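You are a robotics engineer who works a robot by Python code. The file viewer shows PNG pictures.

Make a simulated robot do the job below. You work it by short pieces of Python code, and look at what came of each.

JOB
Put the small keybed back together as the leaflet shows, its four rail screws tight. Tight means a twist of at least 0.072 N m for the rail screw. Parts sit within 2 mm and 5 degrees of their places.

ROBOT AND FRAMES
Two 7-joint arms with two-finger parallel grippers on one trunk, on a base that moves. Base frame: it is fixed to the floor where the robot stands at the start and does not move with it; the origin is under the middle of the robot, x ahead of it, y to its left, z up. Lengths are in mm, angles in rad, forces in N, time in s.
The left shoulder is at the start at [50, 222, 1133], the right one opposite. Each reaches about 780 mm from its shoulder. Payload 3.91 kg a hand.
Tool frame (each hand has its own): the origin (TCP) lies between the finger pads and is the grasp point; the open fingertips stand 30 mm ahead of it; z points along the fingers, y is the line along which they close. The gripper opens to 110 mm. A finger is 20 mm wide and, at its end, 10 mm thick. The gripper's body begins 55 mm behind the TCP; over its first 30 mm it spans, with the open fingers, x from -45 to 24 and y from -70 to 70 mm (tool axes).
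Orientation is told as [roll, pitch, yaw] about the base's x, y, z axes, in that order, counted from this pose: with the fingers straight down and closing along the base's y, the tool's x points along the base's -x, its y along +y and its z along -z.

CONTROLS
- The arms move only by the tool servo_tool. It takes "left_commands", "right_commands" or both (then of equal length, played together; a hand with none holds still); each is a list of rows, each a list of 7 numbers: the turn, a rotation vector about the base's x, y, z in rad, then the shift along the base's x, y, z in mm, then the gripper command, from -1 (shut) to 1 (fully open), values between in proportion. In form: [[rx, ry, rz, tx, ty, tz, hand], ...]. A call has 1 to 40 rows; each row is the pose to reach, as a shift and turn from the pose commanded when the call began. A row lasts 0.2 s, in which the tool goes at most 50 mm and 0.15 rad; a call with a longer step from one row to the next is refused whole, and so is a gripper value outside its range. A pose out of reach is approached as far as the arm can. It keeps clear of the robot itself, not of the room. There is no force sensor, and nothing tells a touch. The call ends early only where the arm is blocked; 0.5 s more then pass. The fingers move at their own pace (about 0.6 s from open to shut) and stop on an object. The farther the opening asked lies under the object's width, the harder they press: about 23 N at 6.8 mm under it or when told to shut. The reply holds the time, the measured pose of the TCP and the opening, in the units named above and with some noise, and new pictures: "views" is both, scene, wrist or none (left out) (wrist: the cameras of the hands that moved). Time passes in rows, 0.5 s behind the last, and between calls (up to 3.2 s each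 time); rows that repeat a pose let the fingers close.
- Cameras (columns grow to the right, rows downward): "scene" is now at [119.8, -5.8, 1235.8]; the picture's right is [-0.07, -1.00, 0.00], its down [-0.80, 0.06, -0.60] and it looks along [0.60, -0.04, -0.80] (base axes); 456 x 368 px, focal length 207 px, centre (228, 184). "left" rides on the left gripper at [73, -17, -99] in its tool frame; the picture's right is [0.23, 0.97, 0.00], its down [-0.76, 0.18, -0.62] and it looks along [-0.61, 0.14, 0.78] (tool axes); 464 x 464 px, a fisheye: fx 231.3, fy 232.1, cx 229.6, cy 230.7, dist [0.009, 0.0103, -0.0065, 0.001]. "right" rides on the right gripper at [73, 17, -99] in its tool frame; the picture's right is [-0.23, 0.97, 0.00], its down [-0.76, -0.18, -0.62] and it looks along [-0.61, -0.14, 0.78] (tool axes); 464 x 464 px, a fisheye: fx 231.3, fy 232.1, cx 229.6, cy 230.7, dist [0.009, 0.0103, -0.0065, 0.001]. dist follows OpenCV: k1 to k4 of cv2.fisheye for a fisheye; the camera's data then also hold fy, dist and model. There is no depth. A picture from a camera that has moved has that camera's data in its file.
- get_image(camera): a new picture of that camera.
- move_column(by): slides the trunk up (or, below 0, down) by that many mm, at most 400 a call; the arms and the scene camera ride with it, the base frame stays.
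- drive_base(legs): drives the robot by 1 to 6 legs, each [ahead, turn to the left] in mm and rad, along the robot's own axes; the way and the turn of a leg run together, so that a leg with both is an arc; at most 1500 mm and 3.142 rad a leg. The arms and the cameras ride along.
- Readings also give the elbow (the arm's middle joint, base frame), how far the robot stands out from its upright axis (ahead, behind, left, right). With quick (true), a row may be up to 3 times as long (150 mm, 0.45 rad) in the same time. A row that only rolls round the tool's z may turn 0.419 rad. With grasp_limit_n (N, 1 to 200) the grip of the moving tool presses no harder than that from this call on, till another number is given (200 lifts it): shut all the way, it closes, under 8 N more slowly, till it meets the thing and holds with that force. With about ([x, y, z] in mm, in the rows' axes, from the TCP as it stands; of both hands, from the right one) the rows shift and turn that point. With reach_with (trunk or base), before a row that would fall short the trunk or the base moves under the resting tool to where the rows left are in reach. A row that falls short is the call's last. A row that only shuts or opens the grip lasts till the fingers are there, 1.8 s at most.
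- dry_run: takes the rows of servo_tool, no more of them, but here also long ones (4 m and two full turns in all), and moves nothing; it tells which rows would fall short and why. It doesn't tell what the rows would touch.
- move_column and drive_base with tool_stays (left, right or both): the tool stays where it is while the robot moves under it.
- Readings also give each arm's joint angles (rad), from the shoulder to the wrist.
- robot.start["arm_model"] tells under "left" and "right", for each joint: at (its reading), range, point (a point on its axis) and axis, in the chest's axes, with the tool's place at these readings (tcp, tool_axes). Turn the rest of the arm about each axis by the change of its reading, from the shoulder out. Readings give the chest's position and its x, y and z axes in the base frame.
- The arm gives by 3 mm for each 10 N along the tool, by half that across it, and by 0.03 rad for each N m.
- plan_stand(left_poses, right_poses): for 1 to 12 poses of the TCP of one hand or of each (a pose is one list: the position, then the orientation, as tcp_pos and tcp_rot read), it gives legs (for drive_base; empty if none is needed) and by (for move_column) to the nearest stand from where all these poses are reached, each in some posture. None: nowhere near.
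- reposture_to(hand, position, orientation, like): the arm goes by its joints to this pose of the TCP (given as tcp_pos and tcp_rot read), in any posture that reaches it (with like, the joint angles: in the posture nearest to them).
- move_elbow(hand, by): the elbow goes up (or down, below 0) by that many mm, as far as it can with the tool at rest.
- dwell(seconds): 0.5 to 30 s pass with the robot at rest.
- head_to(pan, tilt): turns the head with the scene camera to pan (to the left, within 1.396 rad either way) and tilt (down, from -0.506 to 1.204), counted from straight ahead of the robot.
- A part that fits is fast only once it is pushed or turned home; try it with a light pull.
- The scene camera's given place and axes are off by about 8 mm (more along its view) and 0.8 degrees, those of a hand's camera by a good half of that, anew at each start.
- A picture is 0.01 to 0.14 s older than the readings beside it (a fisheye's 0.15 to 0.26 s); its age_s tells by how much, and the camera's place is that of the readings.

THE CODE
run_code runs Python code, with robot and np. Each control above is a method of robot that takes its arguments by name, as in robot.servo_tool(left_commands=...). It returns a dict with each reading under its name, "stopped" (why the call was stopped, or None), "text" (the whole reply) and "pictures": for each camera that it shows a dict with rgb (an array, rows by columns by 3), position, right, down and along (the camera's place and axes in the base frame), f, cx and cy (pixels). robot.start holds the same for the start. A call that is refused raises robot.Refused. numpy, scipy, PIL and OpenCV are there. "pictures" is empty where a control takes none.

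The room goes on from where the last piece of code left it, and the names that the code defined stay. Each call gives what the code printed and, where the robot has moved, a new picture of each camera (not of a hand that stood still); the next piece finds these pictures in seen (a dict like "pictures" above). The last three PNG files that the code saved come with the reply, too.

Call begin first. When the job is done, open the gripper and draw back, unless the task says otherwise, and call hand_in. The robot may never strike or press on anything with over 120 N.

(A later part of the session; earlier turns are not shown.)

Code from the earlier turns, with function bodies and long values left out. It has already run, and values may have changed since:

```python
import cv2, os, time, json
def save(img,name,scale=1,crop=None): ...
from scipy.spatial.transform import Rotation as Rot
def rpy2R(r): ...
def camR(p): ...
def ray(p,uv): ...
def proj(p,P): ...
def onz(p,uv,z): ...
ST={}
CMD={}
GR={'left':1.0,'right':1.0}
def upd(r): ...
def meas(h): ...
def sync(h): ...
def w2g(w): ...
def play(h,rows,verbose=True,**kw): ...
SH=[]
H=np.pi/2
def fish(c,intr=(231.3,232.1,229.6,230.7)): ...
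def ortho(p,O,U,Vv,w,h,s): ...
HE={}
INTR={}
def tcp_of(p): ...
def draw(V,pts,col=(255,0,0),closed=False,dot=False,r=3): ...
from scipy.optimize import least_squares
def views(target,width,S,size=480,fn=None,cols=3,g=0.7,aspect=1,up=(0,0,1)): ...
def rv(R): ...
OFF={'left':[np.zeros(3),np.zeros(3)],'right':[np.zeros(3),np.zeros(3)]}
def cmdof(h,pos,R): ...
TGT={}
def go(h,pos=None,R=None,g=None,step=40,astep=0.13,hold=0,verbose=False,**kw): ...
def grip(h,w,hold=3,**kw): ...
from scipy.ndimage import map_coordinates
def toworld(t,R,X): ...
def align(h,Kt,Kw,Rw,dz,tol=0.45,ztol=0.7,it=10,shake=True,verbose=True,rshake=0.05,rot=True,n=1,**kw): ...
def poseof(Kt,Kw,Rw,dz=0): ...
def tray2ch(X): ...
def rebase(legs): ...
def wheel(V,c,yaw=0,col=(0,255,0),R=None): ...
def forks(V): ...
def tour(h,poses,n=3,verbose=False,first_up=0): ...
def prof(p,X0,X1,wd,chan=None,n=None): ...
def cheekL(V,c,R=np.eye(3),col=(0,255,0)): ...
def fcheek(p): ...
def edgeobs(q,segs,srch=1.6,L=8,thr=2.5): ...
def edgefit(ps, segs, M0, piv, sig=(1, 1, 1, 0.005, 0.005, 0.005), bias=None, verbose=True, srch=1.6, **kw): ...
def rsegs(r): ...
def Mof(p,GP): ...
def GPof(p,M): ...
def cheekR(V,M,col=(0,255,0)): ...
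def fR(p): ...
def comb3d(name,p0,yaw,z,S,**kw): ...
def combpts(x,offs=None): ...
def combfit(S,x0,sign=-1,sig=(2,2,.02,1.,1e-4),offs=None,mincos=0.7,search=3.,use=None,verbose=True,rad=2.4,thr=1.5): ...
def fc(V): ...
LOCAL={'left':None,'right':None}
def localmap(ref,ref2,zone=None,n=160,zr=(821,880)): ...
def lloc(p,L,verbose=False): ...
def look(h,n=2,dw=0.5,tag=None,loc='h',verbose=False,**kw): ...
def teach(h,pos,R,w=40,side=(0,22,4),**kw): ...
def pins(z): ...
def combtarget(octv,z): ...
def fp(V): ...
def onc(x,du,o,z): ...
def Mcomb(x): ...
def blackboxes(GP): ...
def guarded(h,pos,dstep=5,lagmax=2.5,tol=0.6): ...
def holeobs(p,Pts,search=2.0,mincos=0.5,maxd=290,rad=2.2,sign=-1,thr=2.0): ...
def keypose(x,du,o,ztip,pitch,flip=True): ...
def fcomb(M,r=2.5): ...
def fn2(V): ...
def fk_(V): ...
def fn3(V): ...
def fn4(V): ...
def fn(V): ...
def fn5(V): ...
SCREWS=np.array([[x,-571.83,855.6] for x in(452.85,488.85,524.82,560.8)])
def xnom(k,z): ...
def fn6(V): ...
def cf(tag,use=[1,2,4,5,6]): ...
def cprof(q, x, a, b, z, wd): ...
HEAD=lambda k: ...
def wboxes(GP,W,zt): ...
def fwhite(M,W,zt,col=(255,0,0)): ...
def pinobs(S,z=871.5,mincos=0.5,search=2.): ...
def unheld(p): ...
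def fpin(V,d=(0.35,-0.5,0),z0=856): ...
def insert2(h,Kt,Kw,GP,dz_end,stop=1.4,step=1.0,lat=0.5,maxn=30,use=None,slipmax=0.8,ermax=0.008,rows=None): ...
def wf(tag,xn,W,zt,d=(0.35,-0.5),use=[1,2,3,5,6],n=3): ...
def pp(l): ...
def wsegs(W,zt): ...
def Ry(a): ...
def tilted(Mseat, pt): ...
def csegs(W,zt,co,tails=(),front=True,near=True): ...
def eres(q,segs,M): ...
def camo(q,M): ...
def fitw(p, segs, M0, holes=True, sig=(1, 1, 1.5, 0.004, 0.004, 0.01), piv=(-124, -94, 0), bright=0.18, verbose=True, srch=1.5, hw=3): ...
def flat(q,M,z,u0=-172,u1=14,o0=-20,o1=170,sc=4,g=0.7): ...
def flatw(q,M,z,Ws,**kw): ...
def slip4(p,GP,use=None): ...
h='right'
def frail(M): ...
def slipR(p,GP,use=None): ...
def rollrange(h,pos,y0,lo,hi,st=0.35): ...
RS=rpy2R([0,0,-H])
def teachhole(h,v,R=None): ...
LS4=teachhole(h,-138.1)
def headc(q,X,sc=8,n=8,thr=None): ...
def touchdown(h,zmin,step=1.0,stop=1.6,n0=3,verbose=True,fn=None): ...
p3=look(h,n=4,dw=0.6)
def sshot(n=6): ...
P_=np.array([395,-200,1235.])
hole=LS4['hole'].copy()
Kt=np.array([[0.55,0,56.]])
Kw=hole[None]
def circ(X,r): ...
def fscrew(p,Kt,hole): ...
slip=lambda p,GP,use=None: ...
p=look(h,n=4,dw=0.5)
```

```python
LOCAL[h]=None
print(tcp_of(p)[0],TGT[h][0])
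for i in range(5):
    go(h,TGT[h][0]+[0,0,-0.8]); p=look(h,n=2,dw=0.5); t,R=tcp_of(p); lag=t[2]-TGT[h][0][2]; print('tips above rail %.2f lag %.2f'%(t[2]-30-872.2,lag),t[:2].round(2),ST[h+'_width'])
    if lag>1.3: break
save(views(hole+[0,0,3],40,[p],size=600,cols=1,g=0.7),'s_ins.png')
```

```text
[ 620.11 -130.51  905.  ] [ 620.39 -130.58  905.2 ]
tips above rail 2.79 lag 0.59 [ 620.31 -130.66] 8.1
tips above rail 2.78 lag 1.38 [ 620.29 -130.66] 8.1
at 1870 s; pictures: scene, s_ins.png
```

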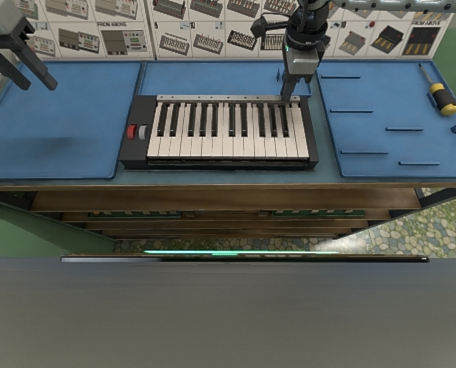

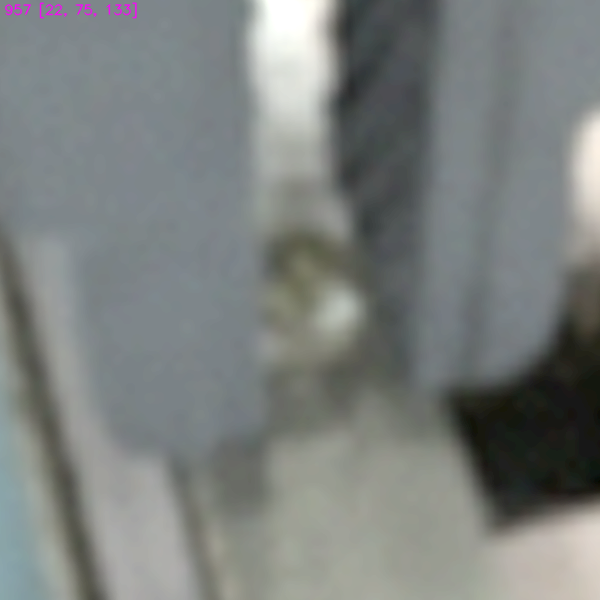

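```python
def yawof(R): return np.arctan2(-R[1,0],-R[0,0])
YAW={'right':-H}
def roll(h,to,pos=None,st=0.2,g=None,hold=0):
    y0=YAW[h]; p0=TGT[h][0]; p1=p0 if pos is None else np.array(pos,float); n=max(1,int(np.ceil(abs(to-y0)/st-1e-9))); rows=[]
    for i in range(1,n+1):
        c,Cq=cmdof(h,p0+(p1-p0)*i/n,rpy2R([0,0,y0+(to-y0)*i/n])); rows.append((c,Cq,GR[h] if g is None else g))
    rows+=[rows[-1]]*hold
    r=play(h,rows,False); YAW[h]=to; TGT[h]=(p1,rpy2R([0,0,to]))
    if r['stopped']: raise RuntimeError(r['stopped'])
    e=rv(meas(h)[1]@CMD[h][1].T)
    if abs(e[2])>0.04: print('  roll short',e)
    return r
def rep(tag,n=2):
    p=look(h,n=n,dw=0.5); t,R=tcp_of(p); print(tag,'yaw %.2f'%YAW[h],'tips above rail %.2f lag %.2f'%(t[2]-30-872.2,t[2]-TGT[h][0][2]),(t[:2]-TGT[h][0][:2]).round(2),'er',(rv(R@TGT[h][1].T)*1000).round(1),'w',ST[h+'_width']); return p
print(OFF[h],ST["right joints allow a turn about the tool's z of"])
PS=[]
for y in(-2.6,-3.7,-4.75):
    roll(h,y,st=0.14); PS.append(rep('turn'))
save(views(hole+[0,0,3],40,PS,size=450,cols=3,g=0.7),'s_turn.png')
```

```text
[array([ 0.39, -1.5 , -0.23]), array([0., 0., 0.])] [3.665, -2.269]
turn yaw -2.60 tips above rail 2.48 lag 1.08 [-0.08  0.07] er [-0.   3.4 -7.5] w 8.1
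turn yaw -3.70 tips above rail 2.54 lag 1.14 [-1.    0.41] er [ 1.9 -4.4 -3.9] w 8.2
turn yaw -4.75 tips above rail 2.35 lag 0.95 [-0.52  0.57] er [ 4.1 -4.4 -4.3] w 8.2
at 1878 s; pictures: scene, right, s_turn.png
```

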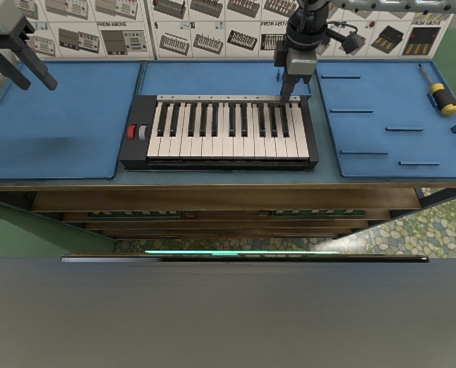

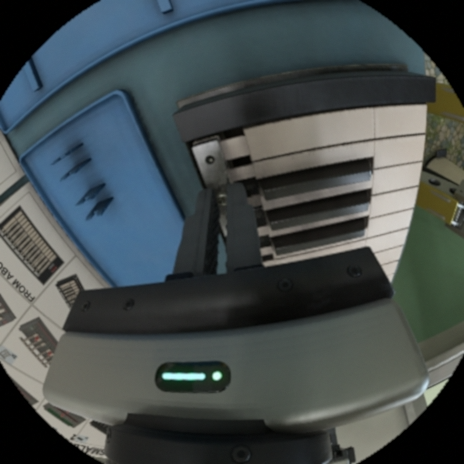

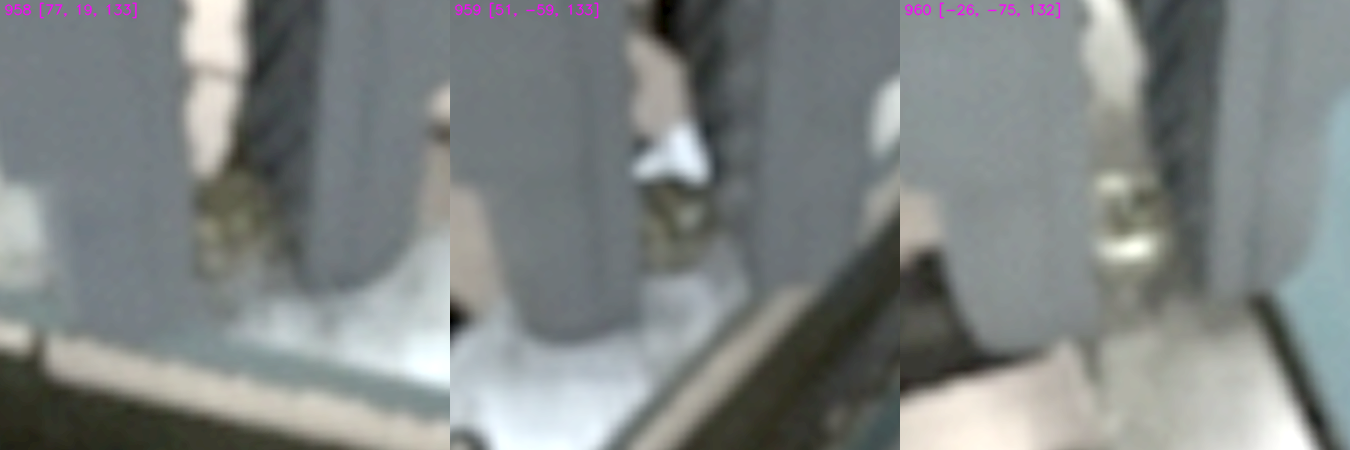

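```python
def ermean(n=4,dw=0.5):
    E=[];Z=[]
    for i in range(n):
        p=look(h,n=1,dw=dw); t,R=tcp_of(p); E.append(rv(R@TGT[h][1].T)); Z.append(t)
    return np.mean(E,0)*1000,np.std(E,0)*1000,np.mean(Z,0),p
def letgo(tag=''):
    e1,s1,t1,p1=ermean(3)
    grip(h,7.6,hold=5); grip(h,12,hold=4)
    e2,s2,t2,p2=ermean(3)
    print(tag,'tips %.2f'%(t1[2]-902.2),'spring back: pos',(t2-t1).round(2),'rot',(e2-e1).round(2),'sd',s1[2].round(2),s2[2].round(2),'=> twist %.3f Nm'%((e1[2]-e2[2])/30)); return t1,t2,p1,p2
def stroke(ztip,dz=0.6,y0=0.45,y1=-4.95,w=0,xy=None):
    xy=TGT[h][0][:2] if xy is None else xy
    roll(h,y0,[*xy,902.2+ztip+0.2],st=0.3)
    p=look(h,n=2,dw=0.5); t=tcp_of(p)[0]; print('  open at',(t-TGT[h][0]).round(2),'tips %.2f'%(t[2]-902.2))
    grip(h,w,hold=5); p=look(h,n=1,dw=0.5); t0=tcp_of(p)[0]; print('  closed at',(t0-TGT[h][0]).round(2),'tips %.2f'%(t0[2]-902.2))
    roll(h,y1,[*xy,902.2+ztip-dz],st=0.2)
    return t0
t1,t2,pa,pb=letgo('s1')
t0=stroke(2.5); t1,t2,pa,pb=letgo('s2'); print('drop',t0[2]-t1[2])
t0=stroke(1.9); t1,t2,pc,pd=letgo('s3'); print('drop',t0[2]-t1[2])
save(views(hole+[0,0,3],40,[pb,pd],size=450,cols=2,g=0.7),'s_turn.png')
```

```text
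grip right asked 7.6 reads 8.5
  grip right asked 12 reads 11.7
s1 tips 2.36 spring back: pos [-0.27 -1.27 -0.15] rot [-8.8   1.26  0.8 ] sd 0.04 0.02 => twist -0.027 Nm
  open at [-0.39  0.36  0.27] tips 2.97
  grip right asked 0 reads 7.7
  closed at [-0.54  0.73  0.37] tips 3.07
  grip right asked 7.6 reads 8.0
  grip right asked 12 reads 12.0
s2 tips 2.14 spring back: pos [-0.    0.02  0.  ] rot [-0.15 -0.01  0.2 ] sd 0.25 0.02 => twist -0.007 Nm
drop 0.9305921071028251
  open at [-1.08 -0.48  0.26] tips 2.36
  grip right asked 0 reads 7.5
  closed at [-1.59 -0.34 -0.02] tips 2.08
  grip right asked 7.6 reads 8.0
  grip right asked 12 reads 12.2
s3 tips 2.12 spring back: pos [-0.76  0.44 -1.07] rot [-4.55  1.78  1.53] sd 0.03 0.02 => twist -0.051 Nm
drop -0.039462118862388706
at 1918 s; pictures: scene, right, s_turn.png
```

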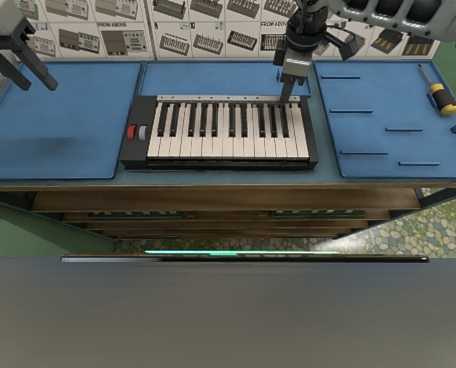

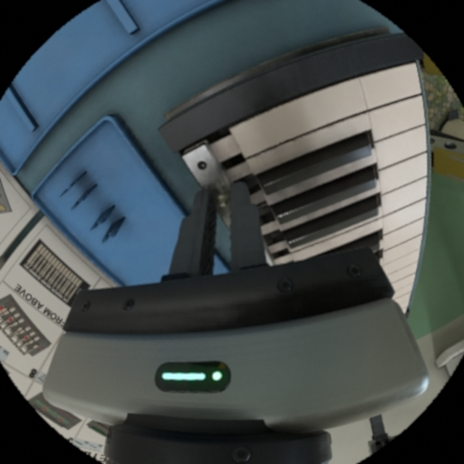

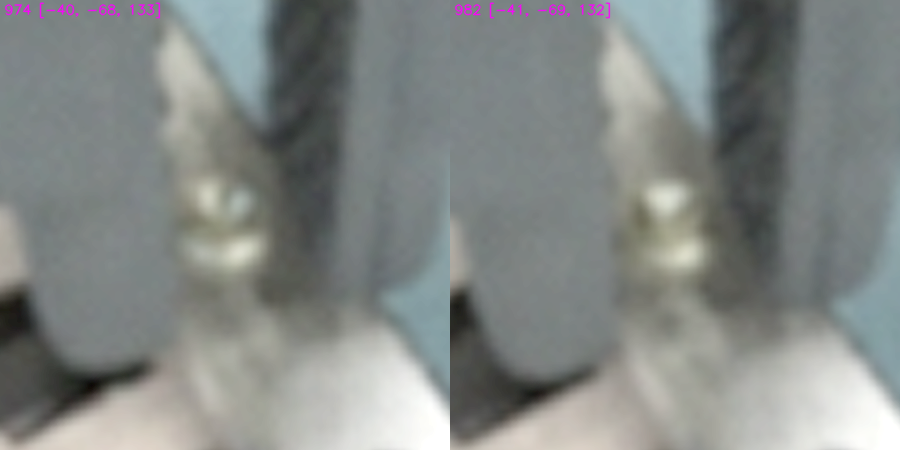

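```python
def probe(h,xy,z0,zmin):
    go(h,[*xy,z0],step=3); L=[]
    while TGT[h][0][2]>zmin:
        go(h,TGT[h][0]+[0,0,-1]); p=look(h,n=1,dw=0.5); z=tcp_of(p)[0][2]; L.append(z)
        if z-TGT[h][0][2]>1.7 and len(L)>2 and abs(L[-1]-L[-3])<0.5: break
    go(h,[*xy,z0],step=3); return np.mean(L[-2:])
A4=np.array([620.1,-130.6])
go(h,TGT[h][0]+[0,0,9],step=3); roll(h,-H,st=0.3); OFF[h]=[np.zeros(3),np.zeros(3)]; grip(h,0,hold=4)
zh=probe(h,A4,911,900); zr=probe(h,A4+[0,28],911,898); print('head top',zh-30,'rail',zr-30,'diff',zh-zr)
go(h,TGT[h][0]+[0,0,12],step=5); grip(h,12,hold=2)
def topview(h,A,z=915):
    # camera straight above the screw, hand on the robot's side of it
    y=-np.pi if h=='right' else np.pi
    R=rpy2R([0,0,y]); c=R@HE[h][0]; roll(h,y,[A[0]-c[0],A[1]-c[1],z+8],st=0.15); go(h,[A[0]-c[0],A[1]-c[1],z],step=4); return look(h,n=5,dw=0.6)
q=topview(h,A4,912)
save(views([*A4,876],24,[q],size=500,cols=1,g=1.0),'s_top.png')
```

```text
grip right asked 0 reads 0.3
head top 876.8178444819646 rail 872.1385945395657 diff 4.679249942398883
  grip right asked 12 reads 11.8
at 1951 s; pictures: scene, right, s_top.png
```

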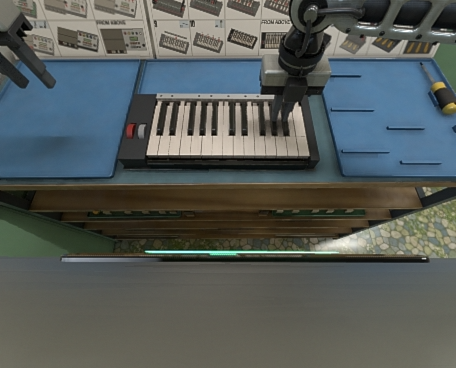

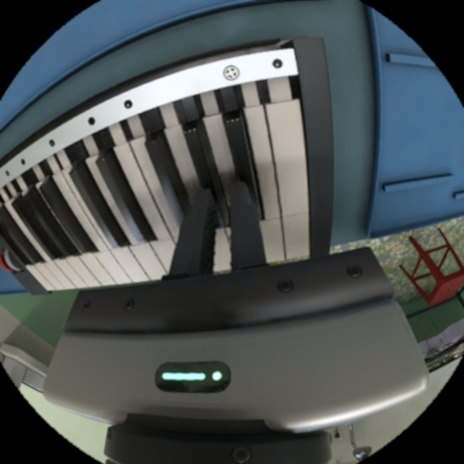

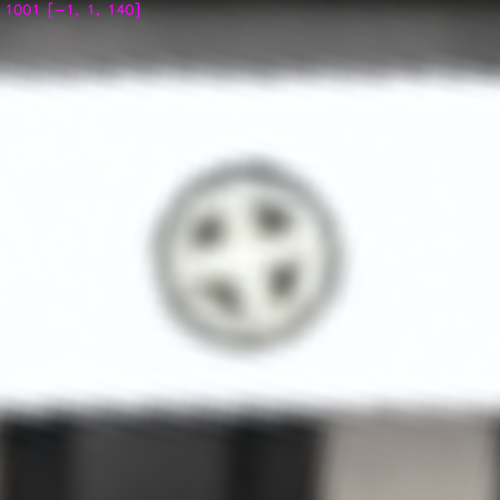

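```python
def crossang(q,X,sc=10):
    X=np.array(X,float); n=7; im=ortho(q,X+[n,n,0],[0,-1,0],[-1,0,0],2*n+1/sc,2*n+1/sc,sc).astype(np.float32).mean(2); g=cv2.GaussianBlur(im,(0,0),2)
    th=np.arange(72)*np.pi/36; best_=None
    for dx in np.arange(-1.5,1.51,0.1):
        for dy in np.arange(-1.5,1.51,0.1):
            v=np.mean([map_coordinates(g,[(n-dx-r*np.cos(th))*sc,(n-dy-r*np.sin(th))*sc],order=1) for r in(1.8,2.2,2.6)],0); c=(v*np.exp(4j*th)).mean()
            if best_ is None or abs(c)>best_[0]: best_=(abs(c),X[:2]+[dx,dy],np.angle(c)/4)
    return best_[1],best_[2],best_[0]
print(crossang(q,[*A4,876.5]))
A4=crossang(q,[*A4,876.5])[0]
def centre(h,A,z,yaws=(-4.9,-3.1,-1.3,0.45)):
    E=[]
    for y in yaws:
        roll(h,y,[*A,z],st=0.14 if np.abs(TGT[h][0]-[*A,z]).max()>0.01 else 0.35); p=look(h,n=1,dw=0.5); E.append(tcp_of(p)[0]-TGT[h][0])
    E=np.array(E); print('  free offsets',E.round(2).tolist()); OFF[h][0]=OFF[h][0]-E.mean(0)
go(h,[*A4,920],step=15); centre(h,A4,912)
def j7(n=8):
    v=[]
    for i in range(n): upd(robot.dwell(seconds=0.5)); v.append(ST[h+'_joint angles'])
    return np.mean(v,0),np.std(v,0)
def letgo(tag=''):
    e1,s1,t1,p1=ermean(1); a1,d1=j7(3)
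    grip(h,7.6,hold=5); grip(h,12,hold=4)
    e2,s2,t2,p2=ermean(1); a2,d2=j7(3)
    print(tag,'tips %.2f'%(t1[2]-902.2),'spring back: pos',(t2-t1).round(2),'rot',(e2-e1).round(2),'joints',((a2-a1)*1000).round(1),'sd7',(d1[6]*1000).round(2)); return t1,t2,p1,p2
go(h,[*A4,904.2],step=3)
t0=stroke(1.4); t1,t2,pa,pb=letgo('s4')
```

```text
(array([ 619.8, -130.4]), np.float64(0.21097308187635389), np.float64(20.811206395394603))
  free offsets [[-1.32, 1.32, 0.19], [-1.14, 1.08, 0.86], [-0.11, 2.15, 0.31], [-1.17, 1.05, -0.39]]
  open at [-0.4  -0.27  0.1 ] tips 1.70
  grip right asked 0 reads 8.1
  closed at [-0.26 -0.04  0.1 ] tips 1.70
  grip right asked 7.6 reads 8.1
  grip right asked 12 reads 12.1
s4 tips 1.10 spring back: pos [ 0.31  0.15 -0.15] rot [-3.19 -0.15 -1.23] joints [ 2.  -2.3 -2.  -1.  -2.   1.   3. ] sd7 0.0
at 1979 s; pictures: scene, right
```

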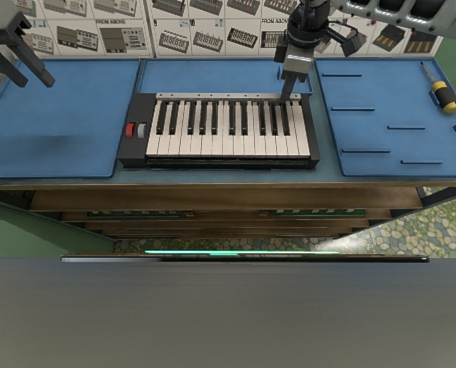

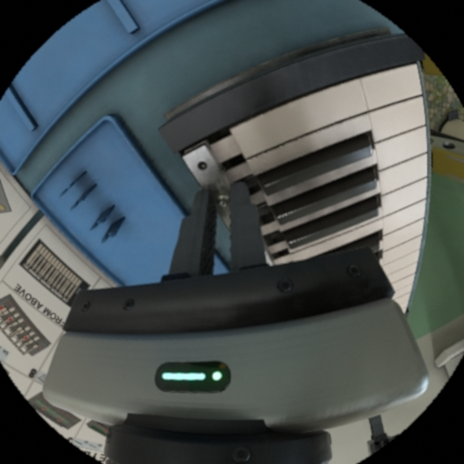

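```python
def relrot(p1,p2):
    g1=cv2.cvtColor(p1['rgb'],cv2.COLOR_RGB2GRAY); g2=cv2.cvtColor(p2['rgb'],cv2.COLOR_RGB2GRAY); m=cv2.erode(p1['mask']&p2['mask'],np.ones((21,21)))
    c=cv2.goodFeaturesToTrack(g1,300,0.02,7,mask=m,blockSize=7); c2,st,_=cv2.calcOpticalFlowPyrLK(g1,g2,c,None,winSize=(15,15),maxLevel=1)
    c=c.reshape(-1,2)[st.ravel()>0]; c2=c2.reshape(-1,2)[st.ravel()>0]; X=[];U=[]
    for a,b in zip(c,c2):
        if ray(p1,a)[2]>-0.4: continue
        Y=onz(p1,a,866)
        if not(445<Y[0]<640 and -185<Y[1]<245):
            Y=onz(p1,a,825)
            if not(430<Y[0]<815 and -600<Y[1]<640): continue
        X.append(Y); U.append(b)
    X=np.array(X);U=np.array(U); P1=p1['position']; R1=camR(p1); I=INTR[p1['name']]; w=np.ones(len(X)); x=np.zeros(6)
    f=lambda x:fish((X-P1-x[:3])@(Rot.from_rotvec(x[3:]/1000).as_matrix()@R1),I)-U
    for k in range(4):
        s=least_squares(lambda x:(f(x)*w[:,None]).ravel(),x); x=s.x; en=np.linalg.norm(f(x),axis=1); w=1/np.sqrt(1+(en/0.15)**4)
    sd=np.sqrt(np.diag(np.linalg.inv(s.jac.T@s.jac)))*np.median(en)
    return x,sd[5],len(X)
def letgo(tag='',ease=True):
    p1=look(h,n=4,dw=1.0); t1,R1=tcp_of(p1)
    if ease: grip(h,7.6,hold=5)
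    grip(h,12,hold=4)
    p2=look(h,n=4,dw=1.0); t2,R2=tcp_of(p2); x,sd,n=relrot(p1,p2)
    print(tag,'tips %.2f'%(t1[2]-902.2),'spring back: pos',(t2-t1).round(2),'rot fk',(rv(R2@R1.T)*1000).round(2),'cam',x[3:].round(2),'sd %.2f n %d'%(sd,n),'=> twist %.3f Nm'%(-x[5]/30)); return t1,t2,p1,p2
print(relrot(pa,pb))
def stroke(ztip,dz=0.6,y0=0.45,y1=-4.95,w=0,zt=0.35,st=0.2):
    xy=TGT[h][0][:2]; go(h,[*xy,902.2+ztip+1],step=2)
    roll(h,y0,[*xy,902.2+ztip+0.5],st=0.35); go(h,[*xy,902.2+ztip])
    for i in range(6):
        p=look(h,n=1,dw=0.5); e=tcp_of(p)[0]-TGT[h][0]
        if (abs(e[2])<zt and np.abs(e[:2]).max()<0.65) or i==5: break
        OFF[h][0]=OFF[h][0]-0.6*e; go(h,[*xy,902.2+ztip+2]); roll(h,y0-0.3,st=0.35); roll(h,y0,st=0.35); go(h,[*xy,902.2+ztip],step=1)
    grip(h,w,hold=5); p=look(h,n=1,dw=0.5); t0=tcp_of(p)[0]; print('  try',i,'open',e.round(2),'closed at',(t0-TGT[h][0]).round(2),'tips %.2f'%(t0[2]-902.2))
    roll(h,y1,[*xy,t0[2]-dz],st=st)
    return t0
t0=stroke(1.2); t1,t2,pa,pb=letgo('s5')
```

```text
(array([ 1.65,  0.48, -0.3 , -3.92,  8.47,  0.97]), np.float64(3.14933085592315), 52)
  grip right asked 0 reads 7.2
  try 0 open [-0.45 -0.08 -0.04] closed at [-0.59  0.1  -0.08] tips 1.12
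  grip right asked 7.6 reads 8.5
  grip right asked 12 reads 11.4
s5 tips 1.04 spring back: pos [ 0.01 -0.   -0.55] rot fk [-0.67 -0.35 -1.04] cam [-1.    1.51 -0.4 ] sd 0.16 n 57 => twist 0.013 Nm
at 1996 s; pictures: scene
```

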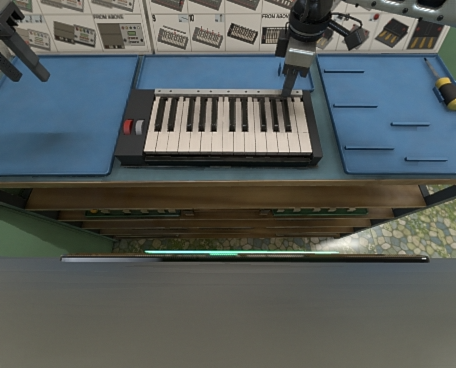

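```python
def check(h,A,dz=6,pr=True):
    go(h,TGT[h][0]+[0,0,10],step=3); y=-H if h=='right' else H
    zh=np.nan
    if pr:
        roll(h,y,st=0.35); grip(h,0,hold=4); zh=probe(h,A,902.2+dz+3,900)-30; go(h,TGT[h][0]+[0,0,6],step=5); grip(h,12,hold=2)
    go(h,TGT[h][0]*[1,1,0]+[0,0,922],step=6); q=topview(h,A,912); c=crossang(q,[*A,876]); print('head top above rail %.2f'%(zh-872.14),'axis',c[0].round(2),'cross %.3f q %.0f'%c[1:]); 
    go(h,TGT[h][0]+[0,0,8],step=8); go(h,[*A,920],step=15); return q,c
q,c=check(h,A4,4)
print('expected',(0.211-10.8+np.pi/4)%H-np.pi/4)
save(views([*A4,876],24,[q],size=400,cols=1,g=1.0),'s_top.png')
```

```text
grip right asked 0 reads 0.1
  grip right asked 12 reads 12.0
head top above rail 3.13 axis [ 620.1 -130.5] cross 0.345 q 20
expected 0.4065742875642746
at 2016 s; pictures: scene, right, s_top.png
```

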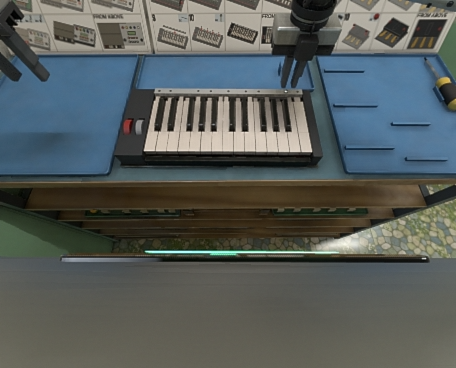

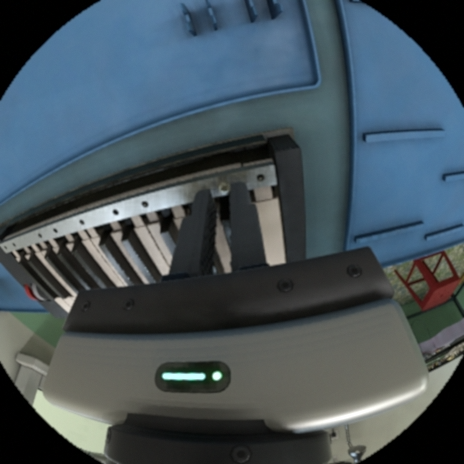

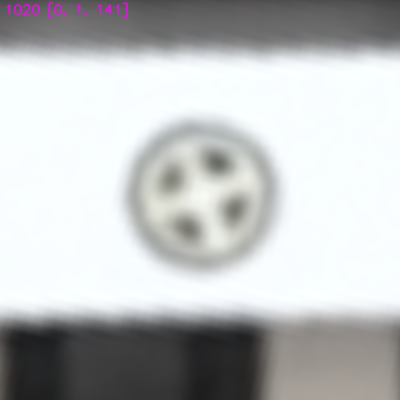

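```python
def tipoff(q):
    t,R=tcp_of(q); s=np.arange(-4,9,0.05); P_=toworld(t,R,np.stack([np.c_[s,0*s+y,0*s+56] for y in(-1,-.5,0,.5,1)]).reshape(-1,3)); uv=proj(q,P_)
    g=map_coordinates(q['rgb'][...,0].astype(float),[uv[:,1],uv[:,0]],order=3).reshape(5,-1).mean(0); d=np.gradient(g); i=d.argmin(); return s[i]
TIP0=tipoff(p3); print('tip edge of first screw',TIP0)
def pickscrew(S):
    go(h,[S[0],S[1],960],RS,g=w2g(12),step=35); YAW[h]=-H
    go(h,[S[0],S[1],890],step=12)
    for zt,tol in((888,0.45),(882.45,0.5)):
        go(h,[*TGT[h][0][:2],zt],step=2)
        for i in range(8):
            p=look(h,n=2,dw=0.6); t=tcp_of(p)[0]; d=headc(p,[S[0],S[1],854.2])[0][:2]-t[:2]+[0,0.45]; print('  ',t.round(2),d.round(2))
            assert np.abs(d).max()<3
            okz=zt>885 or 881.95<t[2]<882.75
            if np.abs(d).max()<tol+0.04*i and okz: break
            go(h,TGT[h][0]+[*(0.7*d*(np.abs(d)>0.3)),0 if okz else np.clip(882.3-t[2],-0.6,0.6)])
    assert 881.8<t[2]<883.0
    grip(h,0,hold=6); assert 6.5<ST[h+'_width']<9
    go(h,TGT[h][0]+[0,0,38],step=3); q=look(h,n=4,dw=0.6); x=tipoff(q)-TIP0+0.55; print('  tip offset',x,'by head',d[1],'w',ST[h+'_width'])
    go(h,TGT[h][0]+[0,0,60],step=15); return q,x,t[2]-882
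go(h,[*A4,960],step=15); roll(h,-H,st=0.3); OFF[h][0][:]=OFF[h][0]
LS3=teachhole(h,-42)
go(h,[580,-300,990],RS)
q3,x3,dzg=pickscrew(SCREWS[2])
save(views(tcp_of(q3)[0]+[0,0,-44],40,[q3],size=500,cols=1,fn=fscrew(q3,np.array([[x3,0,56.]]),[*SCREWS[2][:2],852]),g=0.8),'s_pick.png')
```

```text
tip edge of first screw 2.8499999999999757
  local map 45 z [861.04 865.82 867.66 872.73 874.2 ]
   hole 42 [0.58 0.02] q 48.5 r 2.66
   hole -42 [0.59 0.12] q 29.8 r 2.62
   [ 525.14 -572.45  888.82] [0.08 0.22]
   [ 525.06 -572.21  883.43] [-0.24  0.25]
   [ 524.85 -572.74  882.94] [-0.28  0.47]
   [ 524.86 -572.73  882.92] [-0.16  0.08]
   [ 524.16 -572.11  882.55] [ 0.52 -0.04]
  grip right asked 0 reads 7.8
  tip offset 0.55 by head -0.041275648906480444 w 7.8
at 2042 s; pictures: scene, right, s_pick.png
```

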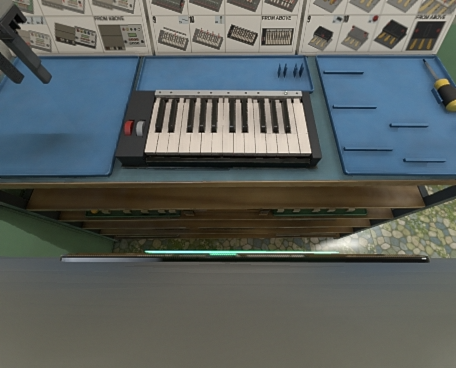

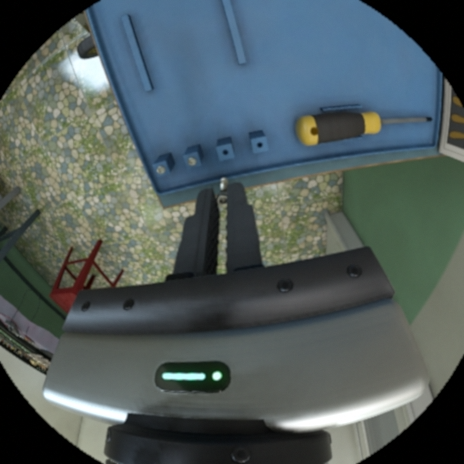

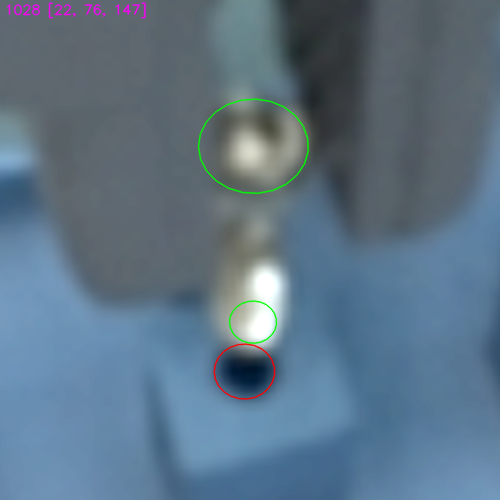

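```python
def feed(L,x,dzg):
    global hole
    hole=L['hole'].copy(); Kt=np.array([[x-0.45*dzg,0,56+dzg]]); Kw=hole[None]
    go(h,[580,min(hole[1],-200),1000],RS,step=35); go(h,poseof(Kt,Kw,RS,45),RS,step=30)
    LOCAL[h]=L; go(h,poseof(Kt,Kw,RS,6),RS,step=6)
    p=align(h,Kt,Kw,RS,6,tol=0.35,it=14); assert np.abs(p['e'][0,:2]).max()<0.6
    ph=look(h,n=4,dw=0.5); im=views(hole+[0,0,12],40,[ph],size=450,cols=1,fn=fscrew(ph,Kt,hole),g=0.8)
    p=insert2(h,Kt,Kw,None,-3,step=1,lat=0.55,stop=1.6)
    if p['e'][0,2]<-2:
        p=insert2(h,Kt,Kw,None,-18.5,step=2,lat=0.6,stop=1.6)
        if p['e'][0,2]<-17.5: p=insert2(h,Kt,Kw,None,-25,step=1,lat=0.6,stop=1.3)
    LOCAL[h]=None; pe=look(h,n=4,dw=0.5)
    save(np.hstack([im,views(hole+[0,0,4],40,[pe],size=450,cols=1,fn=fscrew(pe,Kt,hole),g=0.8)]),'s_ins.png'); print('depth',(toworld(*tcp_of(pe),Kt)-Kw)[0]); return Kt
Kt=feed(LS3,x3,dzg)
```

```text
align 0 mean [0.34 0.06 0.64] lat 0.34 latr 0.00 zspread 0.00 er [ 0.1  0.8 -4.8] n (None, 39, 0.11)
  ins [ 0.41 -0.03  5.56] lat 0.41 lag 0.56 er [ 0.5  1.2 -4.9] slip [0. 0.] 0 (None, 38, 0.1)
  ins [0.4  0.01 4.52] lat 0.40 lag 0.52 er [-0.1  1.  -4.7] slip [0. 0.] 0 (None, 38, 0.11)
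  ins [0.35 0.02 3.47] lat 0.35 lag 0.47 er [ 0.2  0.9 -5. ] slip [0. 0.] 0 (None, 38, 0.12)
  ins [0.34 0.06 2.43] lat 0.35 lag 0.43 er [-0.   0.9 -4.9] slip [0. 0.] 0 (None, 38, 0.14)
  ins [0.34 0.06 2.47] lat 0.34 lag 1.47 er [ 0.   0.8 -4.9] slip [0. 0.] 0 (None, 37, 0.16)
  ins [0.43 0.06 1.07] lat 0.44 lag 1.07 er [ 0.1  1.  -5.2] slip [0. 0.] 0 (None, 37, 0.17)
  ins [ 0.34  0.18 -0.04] lat 0.39 lag 0.96 er [-0.3  1.5 -4.8] slip [0. 0.] 0 (None, 38, 0.17)
  ins [ 0.33  0.21 -1.13] lat 0.39 lag 0.87 er [ 0.3  0.6 -4.7] slip [0. 0.] 0 (None, 35, 0.17)
  ins [ 0.32  0.24 -2.24] lat 0.40 lag 0.76 er [ 0.3  1.  -4.4] slip [0. 0.] 0 (None, 38, 0.19)
  ins [ 0.28  0.23 -3.2 ] lat 0.36 lag 0.80 er [-0.2  0.8 -4.6] slip [0. 0.] 0 (None, 36, 0.19)
  reached
  ins [ 0.24  0.22 -5.19] lat 0.33 lag 0.81 er [-1.   1.1 -4.8] slip [0. 0.] 0 (None, 38, 0.19)
  ins [ 0.17  0.3  -7.13] lat 0.34 lag 0.87 er [-0.7  0.8 -4.9] slip [0. 0.] 0 (None, 37, 0.27)
  ins [ 0.13  0.36 -9.25] lat 0.39 lag 0.75 er [-0.2  1.  -4.8] slip [0. 0.] 0 (None, 36, 0.24)
  ins [  0.09   0.47 -11.4 ] lat 0.48 lag 0.60 er [-0.4  1.  -4.5] slip [0. 0.] 0 (None, 36, 0.26)
  ins [  0.02   0.49 -13.26] lat 0.49 lag 0.74 er [-0.4  0.4 -4.9] slip [0. 0.] 0 (None, 34, 0.23)
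  ins [ -0.06  -0.42 -15.54] lat 0.43 lag 0.46 er [-0.2  1.  -4.9] slip [0. 0.] 0 (None, 31, 0.36)
  ins [ -0.01   0.47 -17.58] lat 0.47 lag 0.42 er [ 0.3  0.5 -5.1] slip [0. 0.] 0 (None, 35, 0.3)
  ins [  0.03   0.12 -19.84] lat 0.13 lag 0.16 er [ 0.5  0.7 -4.7] slip [0. 0.] 0 (None, 33, 0.37)
  reached
  ins [  0.02   0.24 -19.85] lat 0.24 lag 1.15 er [ 0.3  0.  -5. ] slip [0. 0.] 0 (None, 32, 0.37)
  ins [ -0.41  -0.38 -20.89] lat 0.56 lag 1.11 er [ 1.5  2.6 -4.4] slip [0. 0.] 0 (None, 33, 0.39)
  ins [ -0.89  -0.23 -23.64] lat 0.92 lag -0.64 er [-1.   4.3 -5. ] slip [0. 0.] 0 0
  ins [ -0.89  -0.22 -23.61] lat 0.91 lag 0.39 er [-1.   4.1 -4.9] slip [0. 0.] 0 0
  ins [ -0.87  -0.22 -23.61] lat 0.90 lag 1.39 er [-1.   3.9 -5. ] slip [0. 0.] 0 0
  resistance
depth [ -0.87  -0.22 -23.65]
at 2073 s; pictures: scene, right, s_ins.png
```

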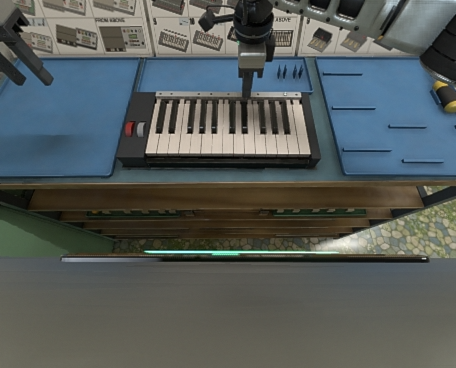

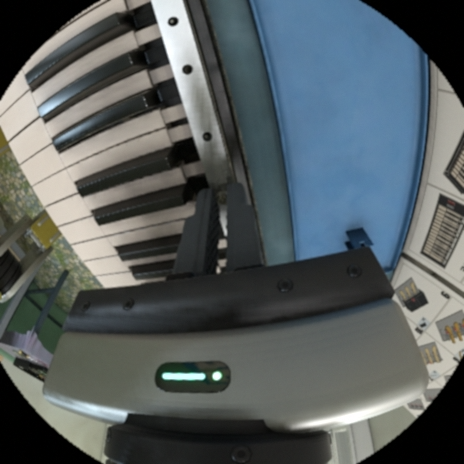

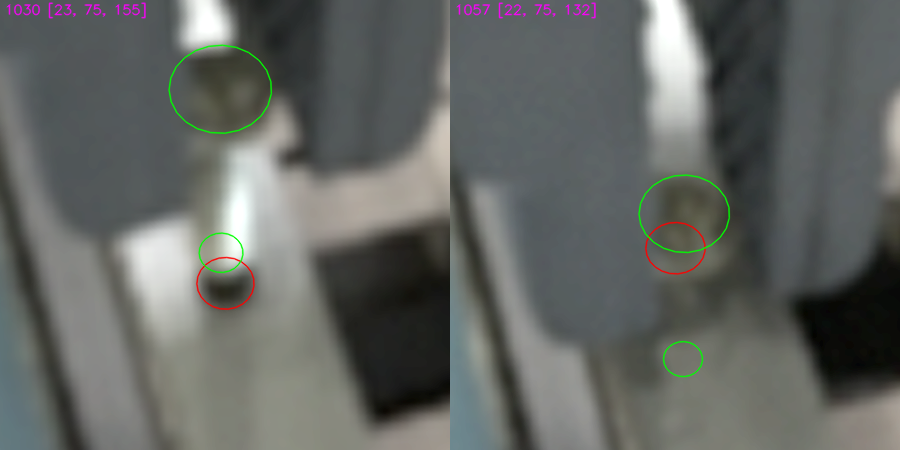

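```python
def rundown(A0):
    roll(h,-4.9,st=0.14); rep('started'); letgo('s1')
    q,c=check(h,A0,pr=False); A=c[0]; a0=c[1]
    centre(h,A,912); go(h,[*A,905.2],step=3)
    for zt in(2.6,2.0,1.5):
        stroke(zt); letgo('s')
    q,c=check(h,A,4); print('expected',(a0-3*5.4+np.pi/4)%H-np.pi/4); return c[0],q
A3,q=rundown(tcp_of(SH[-1])[0][:2]+[0,0.3])
save(views([*A3,876],24,[q],size=400,cols=1,g=1.0),'s_top.png')
```

```text
started yaw -4.90 tips above rail 2.18 lag 0.63 [-0.84  0.75] er [-0.1  4.8  1.9] w 7.8
  grip right asked 7.6 reads 7.8
  grip right asked 12 reads 12.3
s1 tips 2.18 spring back: pos [ 1.95 -0.67 -1.12] rot fk [-0.38  0.18 -9.73] cam [-1.46 -2.61 -9.99] sd 1.01 n 66 => twist 0.333 Nm
head top above rail nan axis [619.92 -34.83] cross -0.107 q 21
  free offsets [[0.39, -0.51, -1.02], [0.88, -0.45, -0.83], [1.23, 0.34, -0.35], [1.41, -0.28, -0.4]]
  grip right asked 0 reads 7.7
  try 4 open [ 0.25 -0.42  0.24] closed at [-0.21  0.58  0.53] tips 3.13
  grip right asked 7.6 reads 6.7
  grip right asked 12 reads 12.0
s tips 2.78 spring back: pos [-0.11 -0.32  1.33] rot fk [-6.34 -4.32 -0.67] cam [-6.88 -4.77 -0.43] sd 1.09 n 78 => twist 0.014 Nm
  grip right asked 0 reads 7.6
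  try 2 open [-0.07  0.45  0.35] closed at [-0.03  0.41  0.38] tips 2.38
  grip right asked 7.6 reads 7.6
  grip right asked 12 reads 11.7
s tips 1.69 spring back: pos [-1.22  0.68 -0.76] rot fk [ 0.05  7.72 10.11] cam [-0.35  8.19  8.9 ] sd 0.16 n 72 => twist -0.297 Nm
  grip right asked 0 reads 7.8
  try 5 open [0.54 0.22 0.19] closed at [0.53 0.25 0.19] tips 1.69
  grip right asked 7.6 reads 8.4
  grip right asked 12 reads 12.5
s tips 1.06 spring back: pos [-0.1   0.99 -0.11] rot fk [ 0.94 -1.18  6.77] cam [-0.18 -0.61  7.14] sd 0.26 n 72 => twist -0.238 Nm
  grip right asked 0 reads 0.1
  grip right asked 12 reads 12.4
head top above rail 3.90 axis [620.02 -34.53] cross -0.541 q 20
expected -0.5988593297630471
at 2205 s; pictures: scene, right, s_top.png
```

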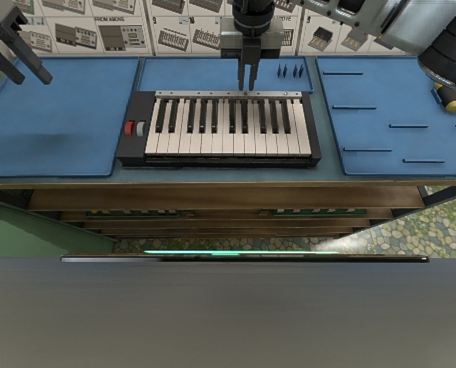

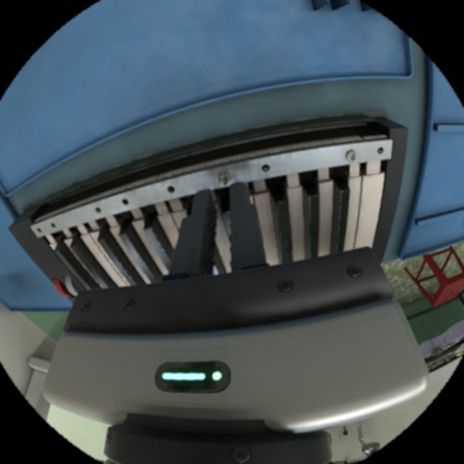

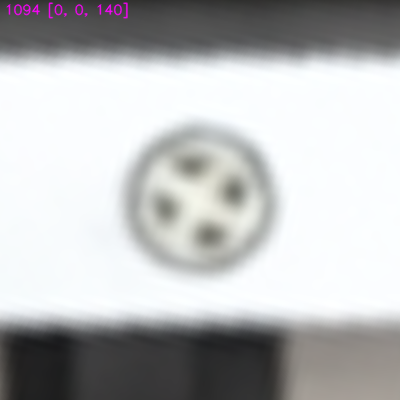

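```python
go(h,[*A3,960],step=15); roll(h,-H,st=0.3)
LS2=teachhole(h,42)
go(h,[580,-300,990],RS,step=35)
q3,x3,dzg=pickscrew(SCREWS[1])
save(views(tcp_of(q3)[0]+[0,0,-44],40,[q3],size=450,cols=1,fn=fscrew(q3,np.array([[x3,0,56.]]),[*SCREWS[1][:2],852]),g=0.8),'s_pick.png')
assert abs(x3)<1.5
```

```text
local map 40 z [854.82 862.7  865.13 871.59 873.22]
   hole 138.1 [0.7  0.09] q 47.8 r 2.63
   hole 42 [0.65 0.47] q 38.7 r 2.52
   [ 489.07 -571.53  888.71] [-0.23 -0.68]
   [ 488.79 -572.33  886.99] [-0.23  1.19]
   [ 489.17 -571.53  889.02] [-0.21 -1.25]
   [ 489.77 -572.91  888.67] [-1.09  0.49]
   [ 489.18 -572.27  887.9 ] [-0.28  0.11]
   [ 488.06 -571.74  883.02] [ 0.6  -0.38]
   [ 488.07 -571.97  882.56] [ 0.58 -0.48]
   [ 489.13 -572.79  881.91] [-0.08  1.35]
   [ 489.45 -571.53  882.44] [-0.25 -0.48]
  grip right asked 0 reads 8.1
  tip offset 0.30000000000000093 by head -0.48301588758743036 w 8.1
at 2236 s; pictures: scene, right, s_pick.png
```

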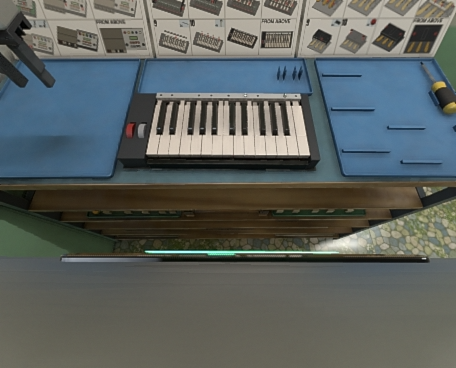

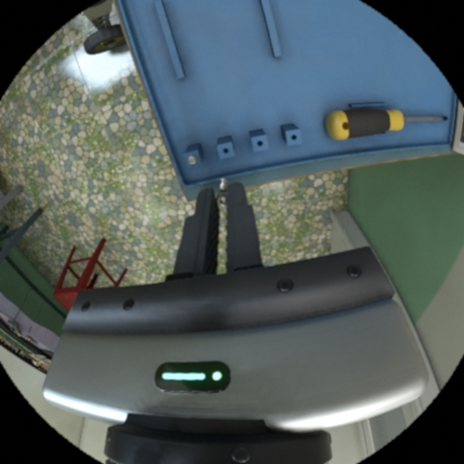

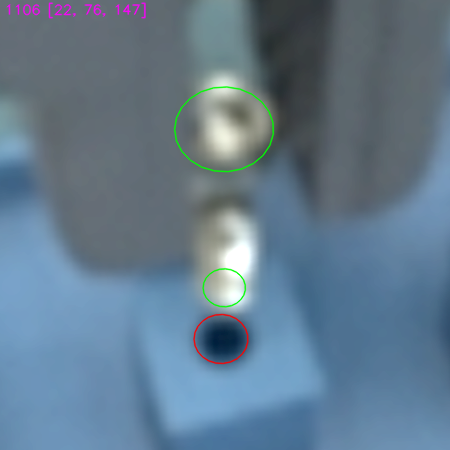

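```python
Kt=feed(LS2,x3,dzg)
```

```text
align 0 mean [ 0.51  0.16 -0.68] lat 0.54 latr 0.00 zspread 0.00 er [ 4.   0.2 -3.8] n (None, 35, 0.12)
  align 1 mean [0.59 0.19 0.4 ] lat 0.62 latr 0.00 zspread 0.00 er [ 3.9 -0.7 -3.4] n (None, 35, 0.13)
  align 2 mean [-0.51  1.15  0.42] lat 1.26 latr 0.00 zspread 0.00 er [ 4.   0.2 -3.9] n (None, 34, 0.11)
  align 3 mean [-0.53  0.13 -0.64] lat 0.54 latr 0.00 zspread 0.00 er [ 4.2 -0.  -4.2] n (None, 35, 0.14)
  align 4 mean [0.14 0.05 0.57] lat 0.15 latr 0.00 zspread 0.00 er [ 4.2 -0.1 -3.8] n (None, 36, 0.14)
  ins [ 0.16 -0.04  5.48] lat 0.17 lag 0.48 er [ 3.  -0.6 -3.4] slip [0. 0.] 0 (None, 35, 0.14)
  ins [ 0.09 -0.06  4.4 ] lat 0.11 lag 0.40 er [ 4.2 -0.1 -4. ] slip [0. 0.] 0 (None, 35, 0.14)
  ins [0.06 0.04 3.35] lat 0.07 lag 0.35 er [ 4.  -0.5 -3.8] slip [0. 0.] 0 (None, 35, 0.11)
  ins [ 0.01 -0.9   2.33] lat 0.91 lag 0.33 er [ 4.  -0.1 -3.8] slip [0. 0.] 0 (None, 35, 0.15)
  ins [0.   0.03 2.2 ] lat 0.03 lag 1.20 er [ 4.3 -0.4 -4.3] slip [0. 0.] 0 (None, 34, 0.15)
  ins [0.03 0.01 0.25] lat 0.03 lag 0.25 er [ 3.8 -0.3 -4. ] slip [0. 0.] 0 (None, 34, 0.16)
  ins [-0.01  0.18 -0.78] lat 0.18 lag 0.22 er [ 4.1 -0.3 -3.4] slip [0. 0.] 0 (None, 35, 0.16)
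  ins [-0.08  0.22 -1.99] lat 0.23 lag 0.01 er [ 4.2 -0.  -3.5] slip [0. 0.] 0 (None, 34, 0.18)
  ins [-0.17  0.26 -2.98] lat 0.31 lag 0.02 er [ 3.4 -0.  -3.8] slip [0. 0.] 0 (None, 34, 0.23)
  reached
  ins [-0.18 -0.63 -4.23] lat 0.65 lag 0.76 er [ 4.6 -0.7 -3.9] slip [0. 0.] 0 (None, 35, 0.24)
  ins [-0.12  0.42 -6.4 ] lat 0.44 lag 0.59 er [ 3.8 -0.5 -3.5] slip [0. 0.] 0 (None, 35, 0.22)
  ins [-0.05  0.38 -9.34] lat 0.39 lag -0.34 er [ 3.9 -0.4 -3.7] slip [0. 0.] 0 (None, 35, 0.26)
  ins [ -0.12   0.4  -10.28] lat 0.41 lag 0.72 er [ 4.6  0.3 -4.1] slip [0. 0.] 0 (None, 35, 0.31)
  ins [ -0.13   0.52 -12.52] lat 0.54 lag 0.48 er [ 4.  -0.7 -3.4] slip [0. 0.] 0 (None, 34, 0.29)
  ins [ -0.18   0.5  -14.35] lat 0.53 lag 0.65 er [ 4.1 -0.9 -3.7] slip [0. 0.] 0 (None, 34, 0.34)
  ins [ -0.26   0.57 -16.11] lat 0.63 lag 0.89 er [ 3.7 -0.4 -3.9] slip [0. 0.] 0 (None, 32, 0.33)
  ins [  0.28   0.71 -18.3 ] lat 0.76 lag 0.70 er [ 4.2  0.4 -3.3] slip [0. 0.] 0 (None, 33, 0.46)
  reached
  ins [  0.34   0.5  -19.29] lat 0.61 lag 0.71 er [ 3.3  0.  -3.5] slip [0. 0.] 0 (None, 33, 0.42)
  ins [  0.39   0.63 -20.21] lat 0.74 lag 0.78 er [ 4.6 -0.2 -2.6] slip [0. 0.] 0 (None, 33, 0.43)
  ins [ -0.35  -0.26 -20.58] lat 0.43 lag 1.41 er [ 4.2  0.1 -3.6] slip [0. 0.] 0 (None, 32, 0.5)
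  resistance
depth [ -0.5   -0.69 -20.71]
at 2271 s; pictures: scene, right, s_ins.png
```

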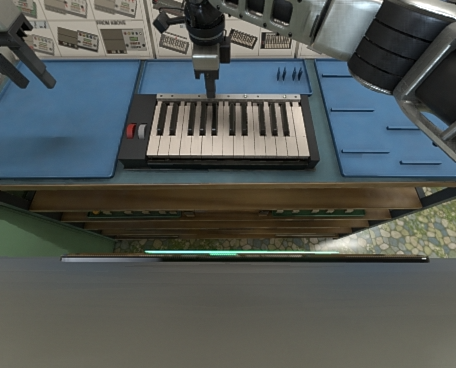

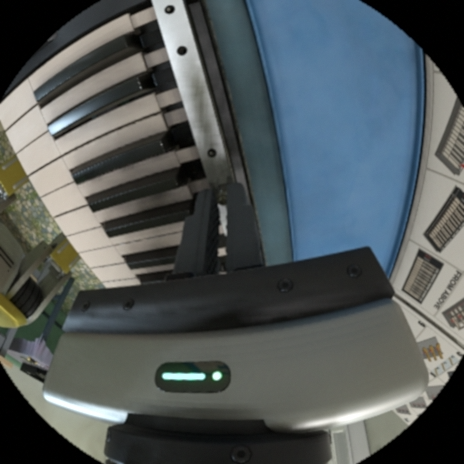

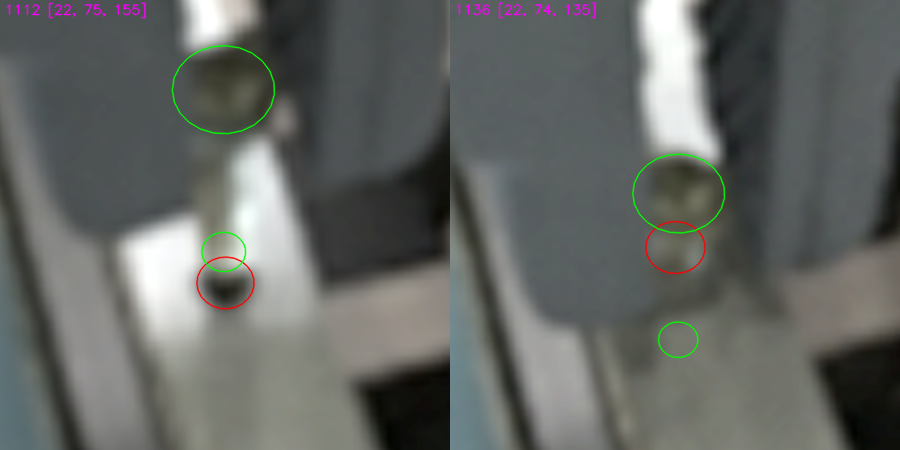

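```python
for i in range(6):
    go(h,TGT[h][0]+[0,0,-0.9]); p=look(h,n=1,dw=0.5); t,R=tcp_of(p); e=(toworld(t,R,Kt)-hole)[0]; lag=t[2]-TGT[h][0][2]; print(e.round(2),'lag %.2f'%lag)
    if lag>2.0: break
```

```text
[ -0.12  -0.7  -21.69] lag 1.21
[ -0.62  -0.62 -22.26] lag 1.54
[ -0.89  -0.51 -23.24] lag 1.46
[ -0.6   -0.81 -23.3 ] lag 2.30
at 2275 s; pictures: scene, right
```

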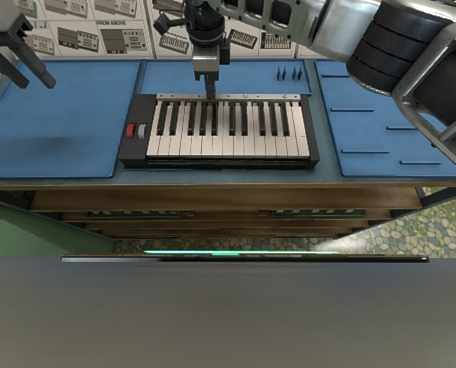

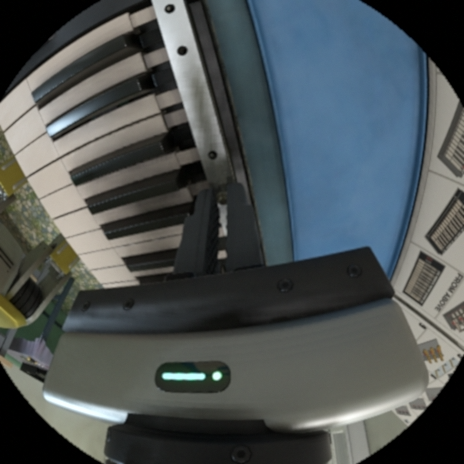

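```python
print(ST["right joints allow a turn about the tool's z of"])
go(h,TGT[h][0]+[0,0,0.6])
A2,q=rundown(tcp_of(SH[-1])[0][:2]+[0,0.0])
save(views([*A2,876],24,[q],size=400,cols=1,g=1.0),'s_top.png')
```

```text
[3.665, -2.443]
started yaw -4.90 tips above rail 3.26 lag 1.82 [-0.4  -0.13] er [ 4.3  2.9 -6.6] w 8.1
  grip right asked 7.6 reads 8.1
  grip right asked 12 reads 12.3
s1 tips 3.06 spring back: pos [ 0.57 -0.73  0.19] rot fk [-8.43 -6.08  3.95] cam [-5.38 -9.52  4.24] sd 0.24 n 61 => twist -0.141 Nm
head top above rail nan axis [620.3   48.82] cross -0.161 q 20
  free offsets [[-1.03, -0.6, 1.68], [0.32, -0.46, 0.4], [0.7, -0.03, 1.28], [0.25, -1.05, 1.53]]
  grip right asked 0 reads 7.3
  try 0 open [-0.25 -0.08 -0.02] closed at [-0.3   0.03  0.17] tips 2.77
  grip right asked 7.6 reads 8.8
  grip right asked 12 reads 11.7
s tips 2.90 spring back: pos [ 0.09 -0.95 -1.1 ] rot fk [-6.01  3.94  7.07] cam [-4.98  2.67  7.72] sd 0.12 n 67 => twist -0.257 Nm
  grip right asked 0 reads 7.8
  try 0 open [0.27 0.22 0.24] closed at [-0.16  0.45  0.3 ] tips 2.30
  grip right asked 7.6 reads 7.8
  grip right asked 12 reads 11.7
s tips 1.60 spring back: pos [0.17 0.1  0.09] rot fk [-0.12 -0.07  0.48] cam [ 0.35  0.38 -0.05] sd 0.24 n 65 => twist 0.002 Nm
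  grip right asked 0 reads 7.9
  try 2 open [-0.11 -0.63  0.14] closed at [-0.91 -0.02  0.58] tips 2.08
  grip right asked 7.6 reads 7.7
  grip right asked 12 reads 11.9
s tips 1.51 spring back: pos [-0.09  0.19  0.69] rot fk [ 1.19 -0.02  0.83] cam [-1.23 -0.21  0.35] sd 0.58 n 62 => twist -0.012 Nm
  grip right asked 0 reads 0.0
  grip right asked 12 reads 12.0
head top above rail 4.43 axis [620.1   49.02] cross -0.501 q 17
expected -0.6530621519683661
at 2377 s; pictures: scene, right, s_top.png
```

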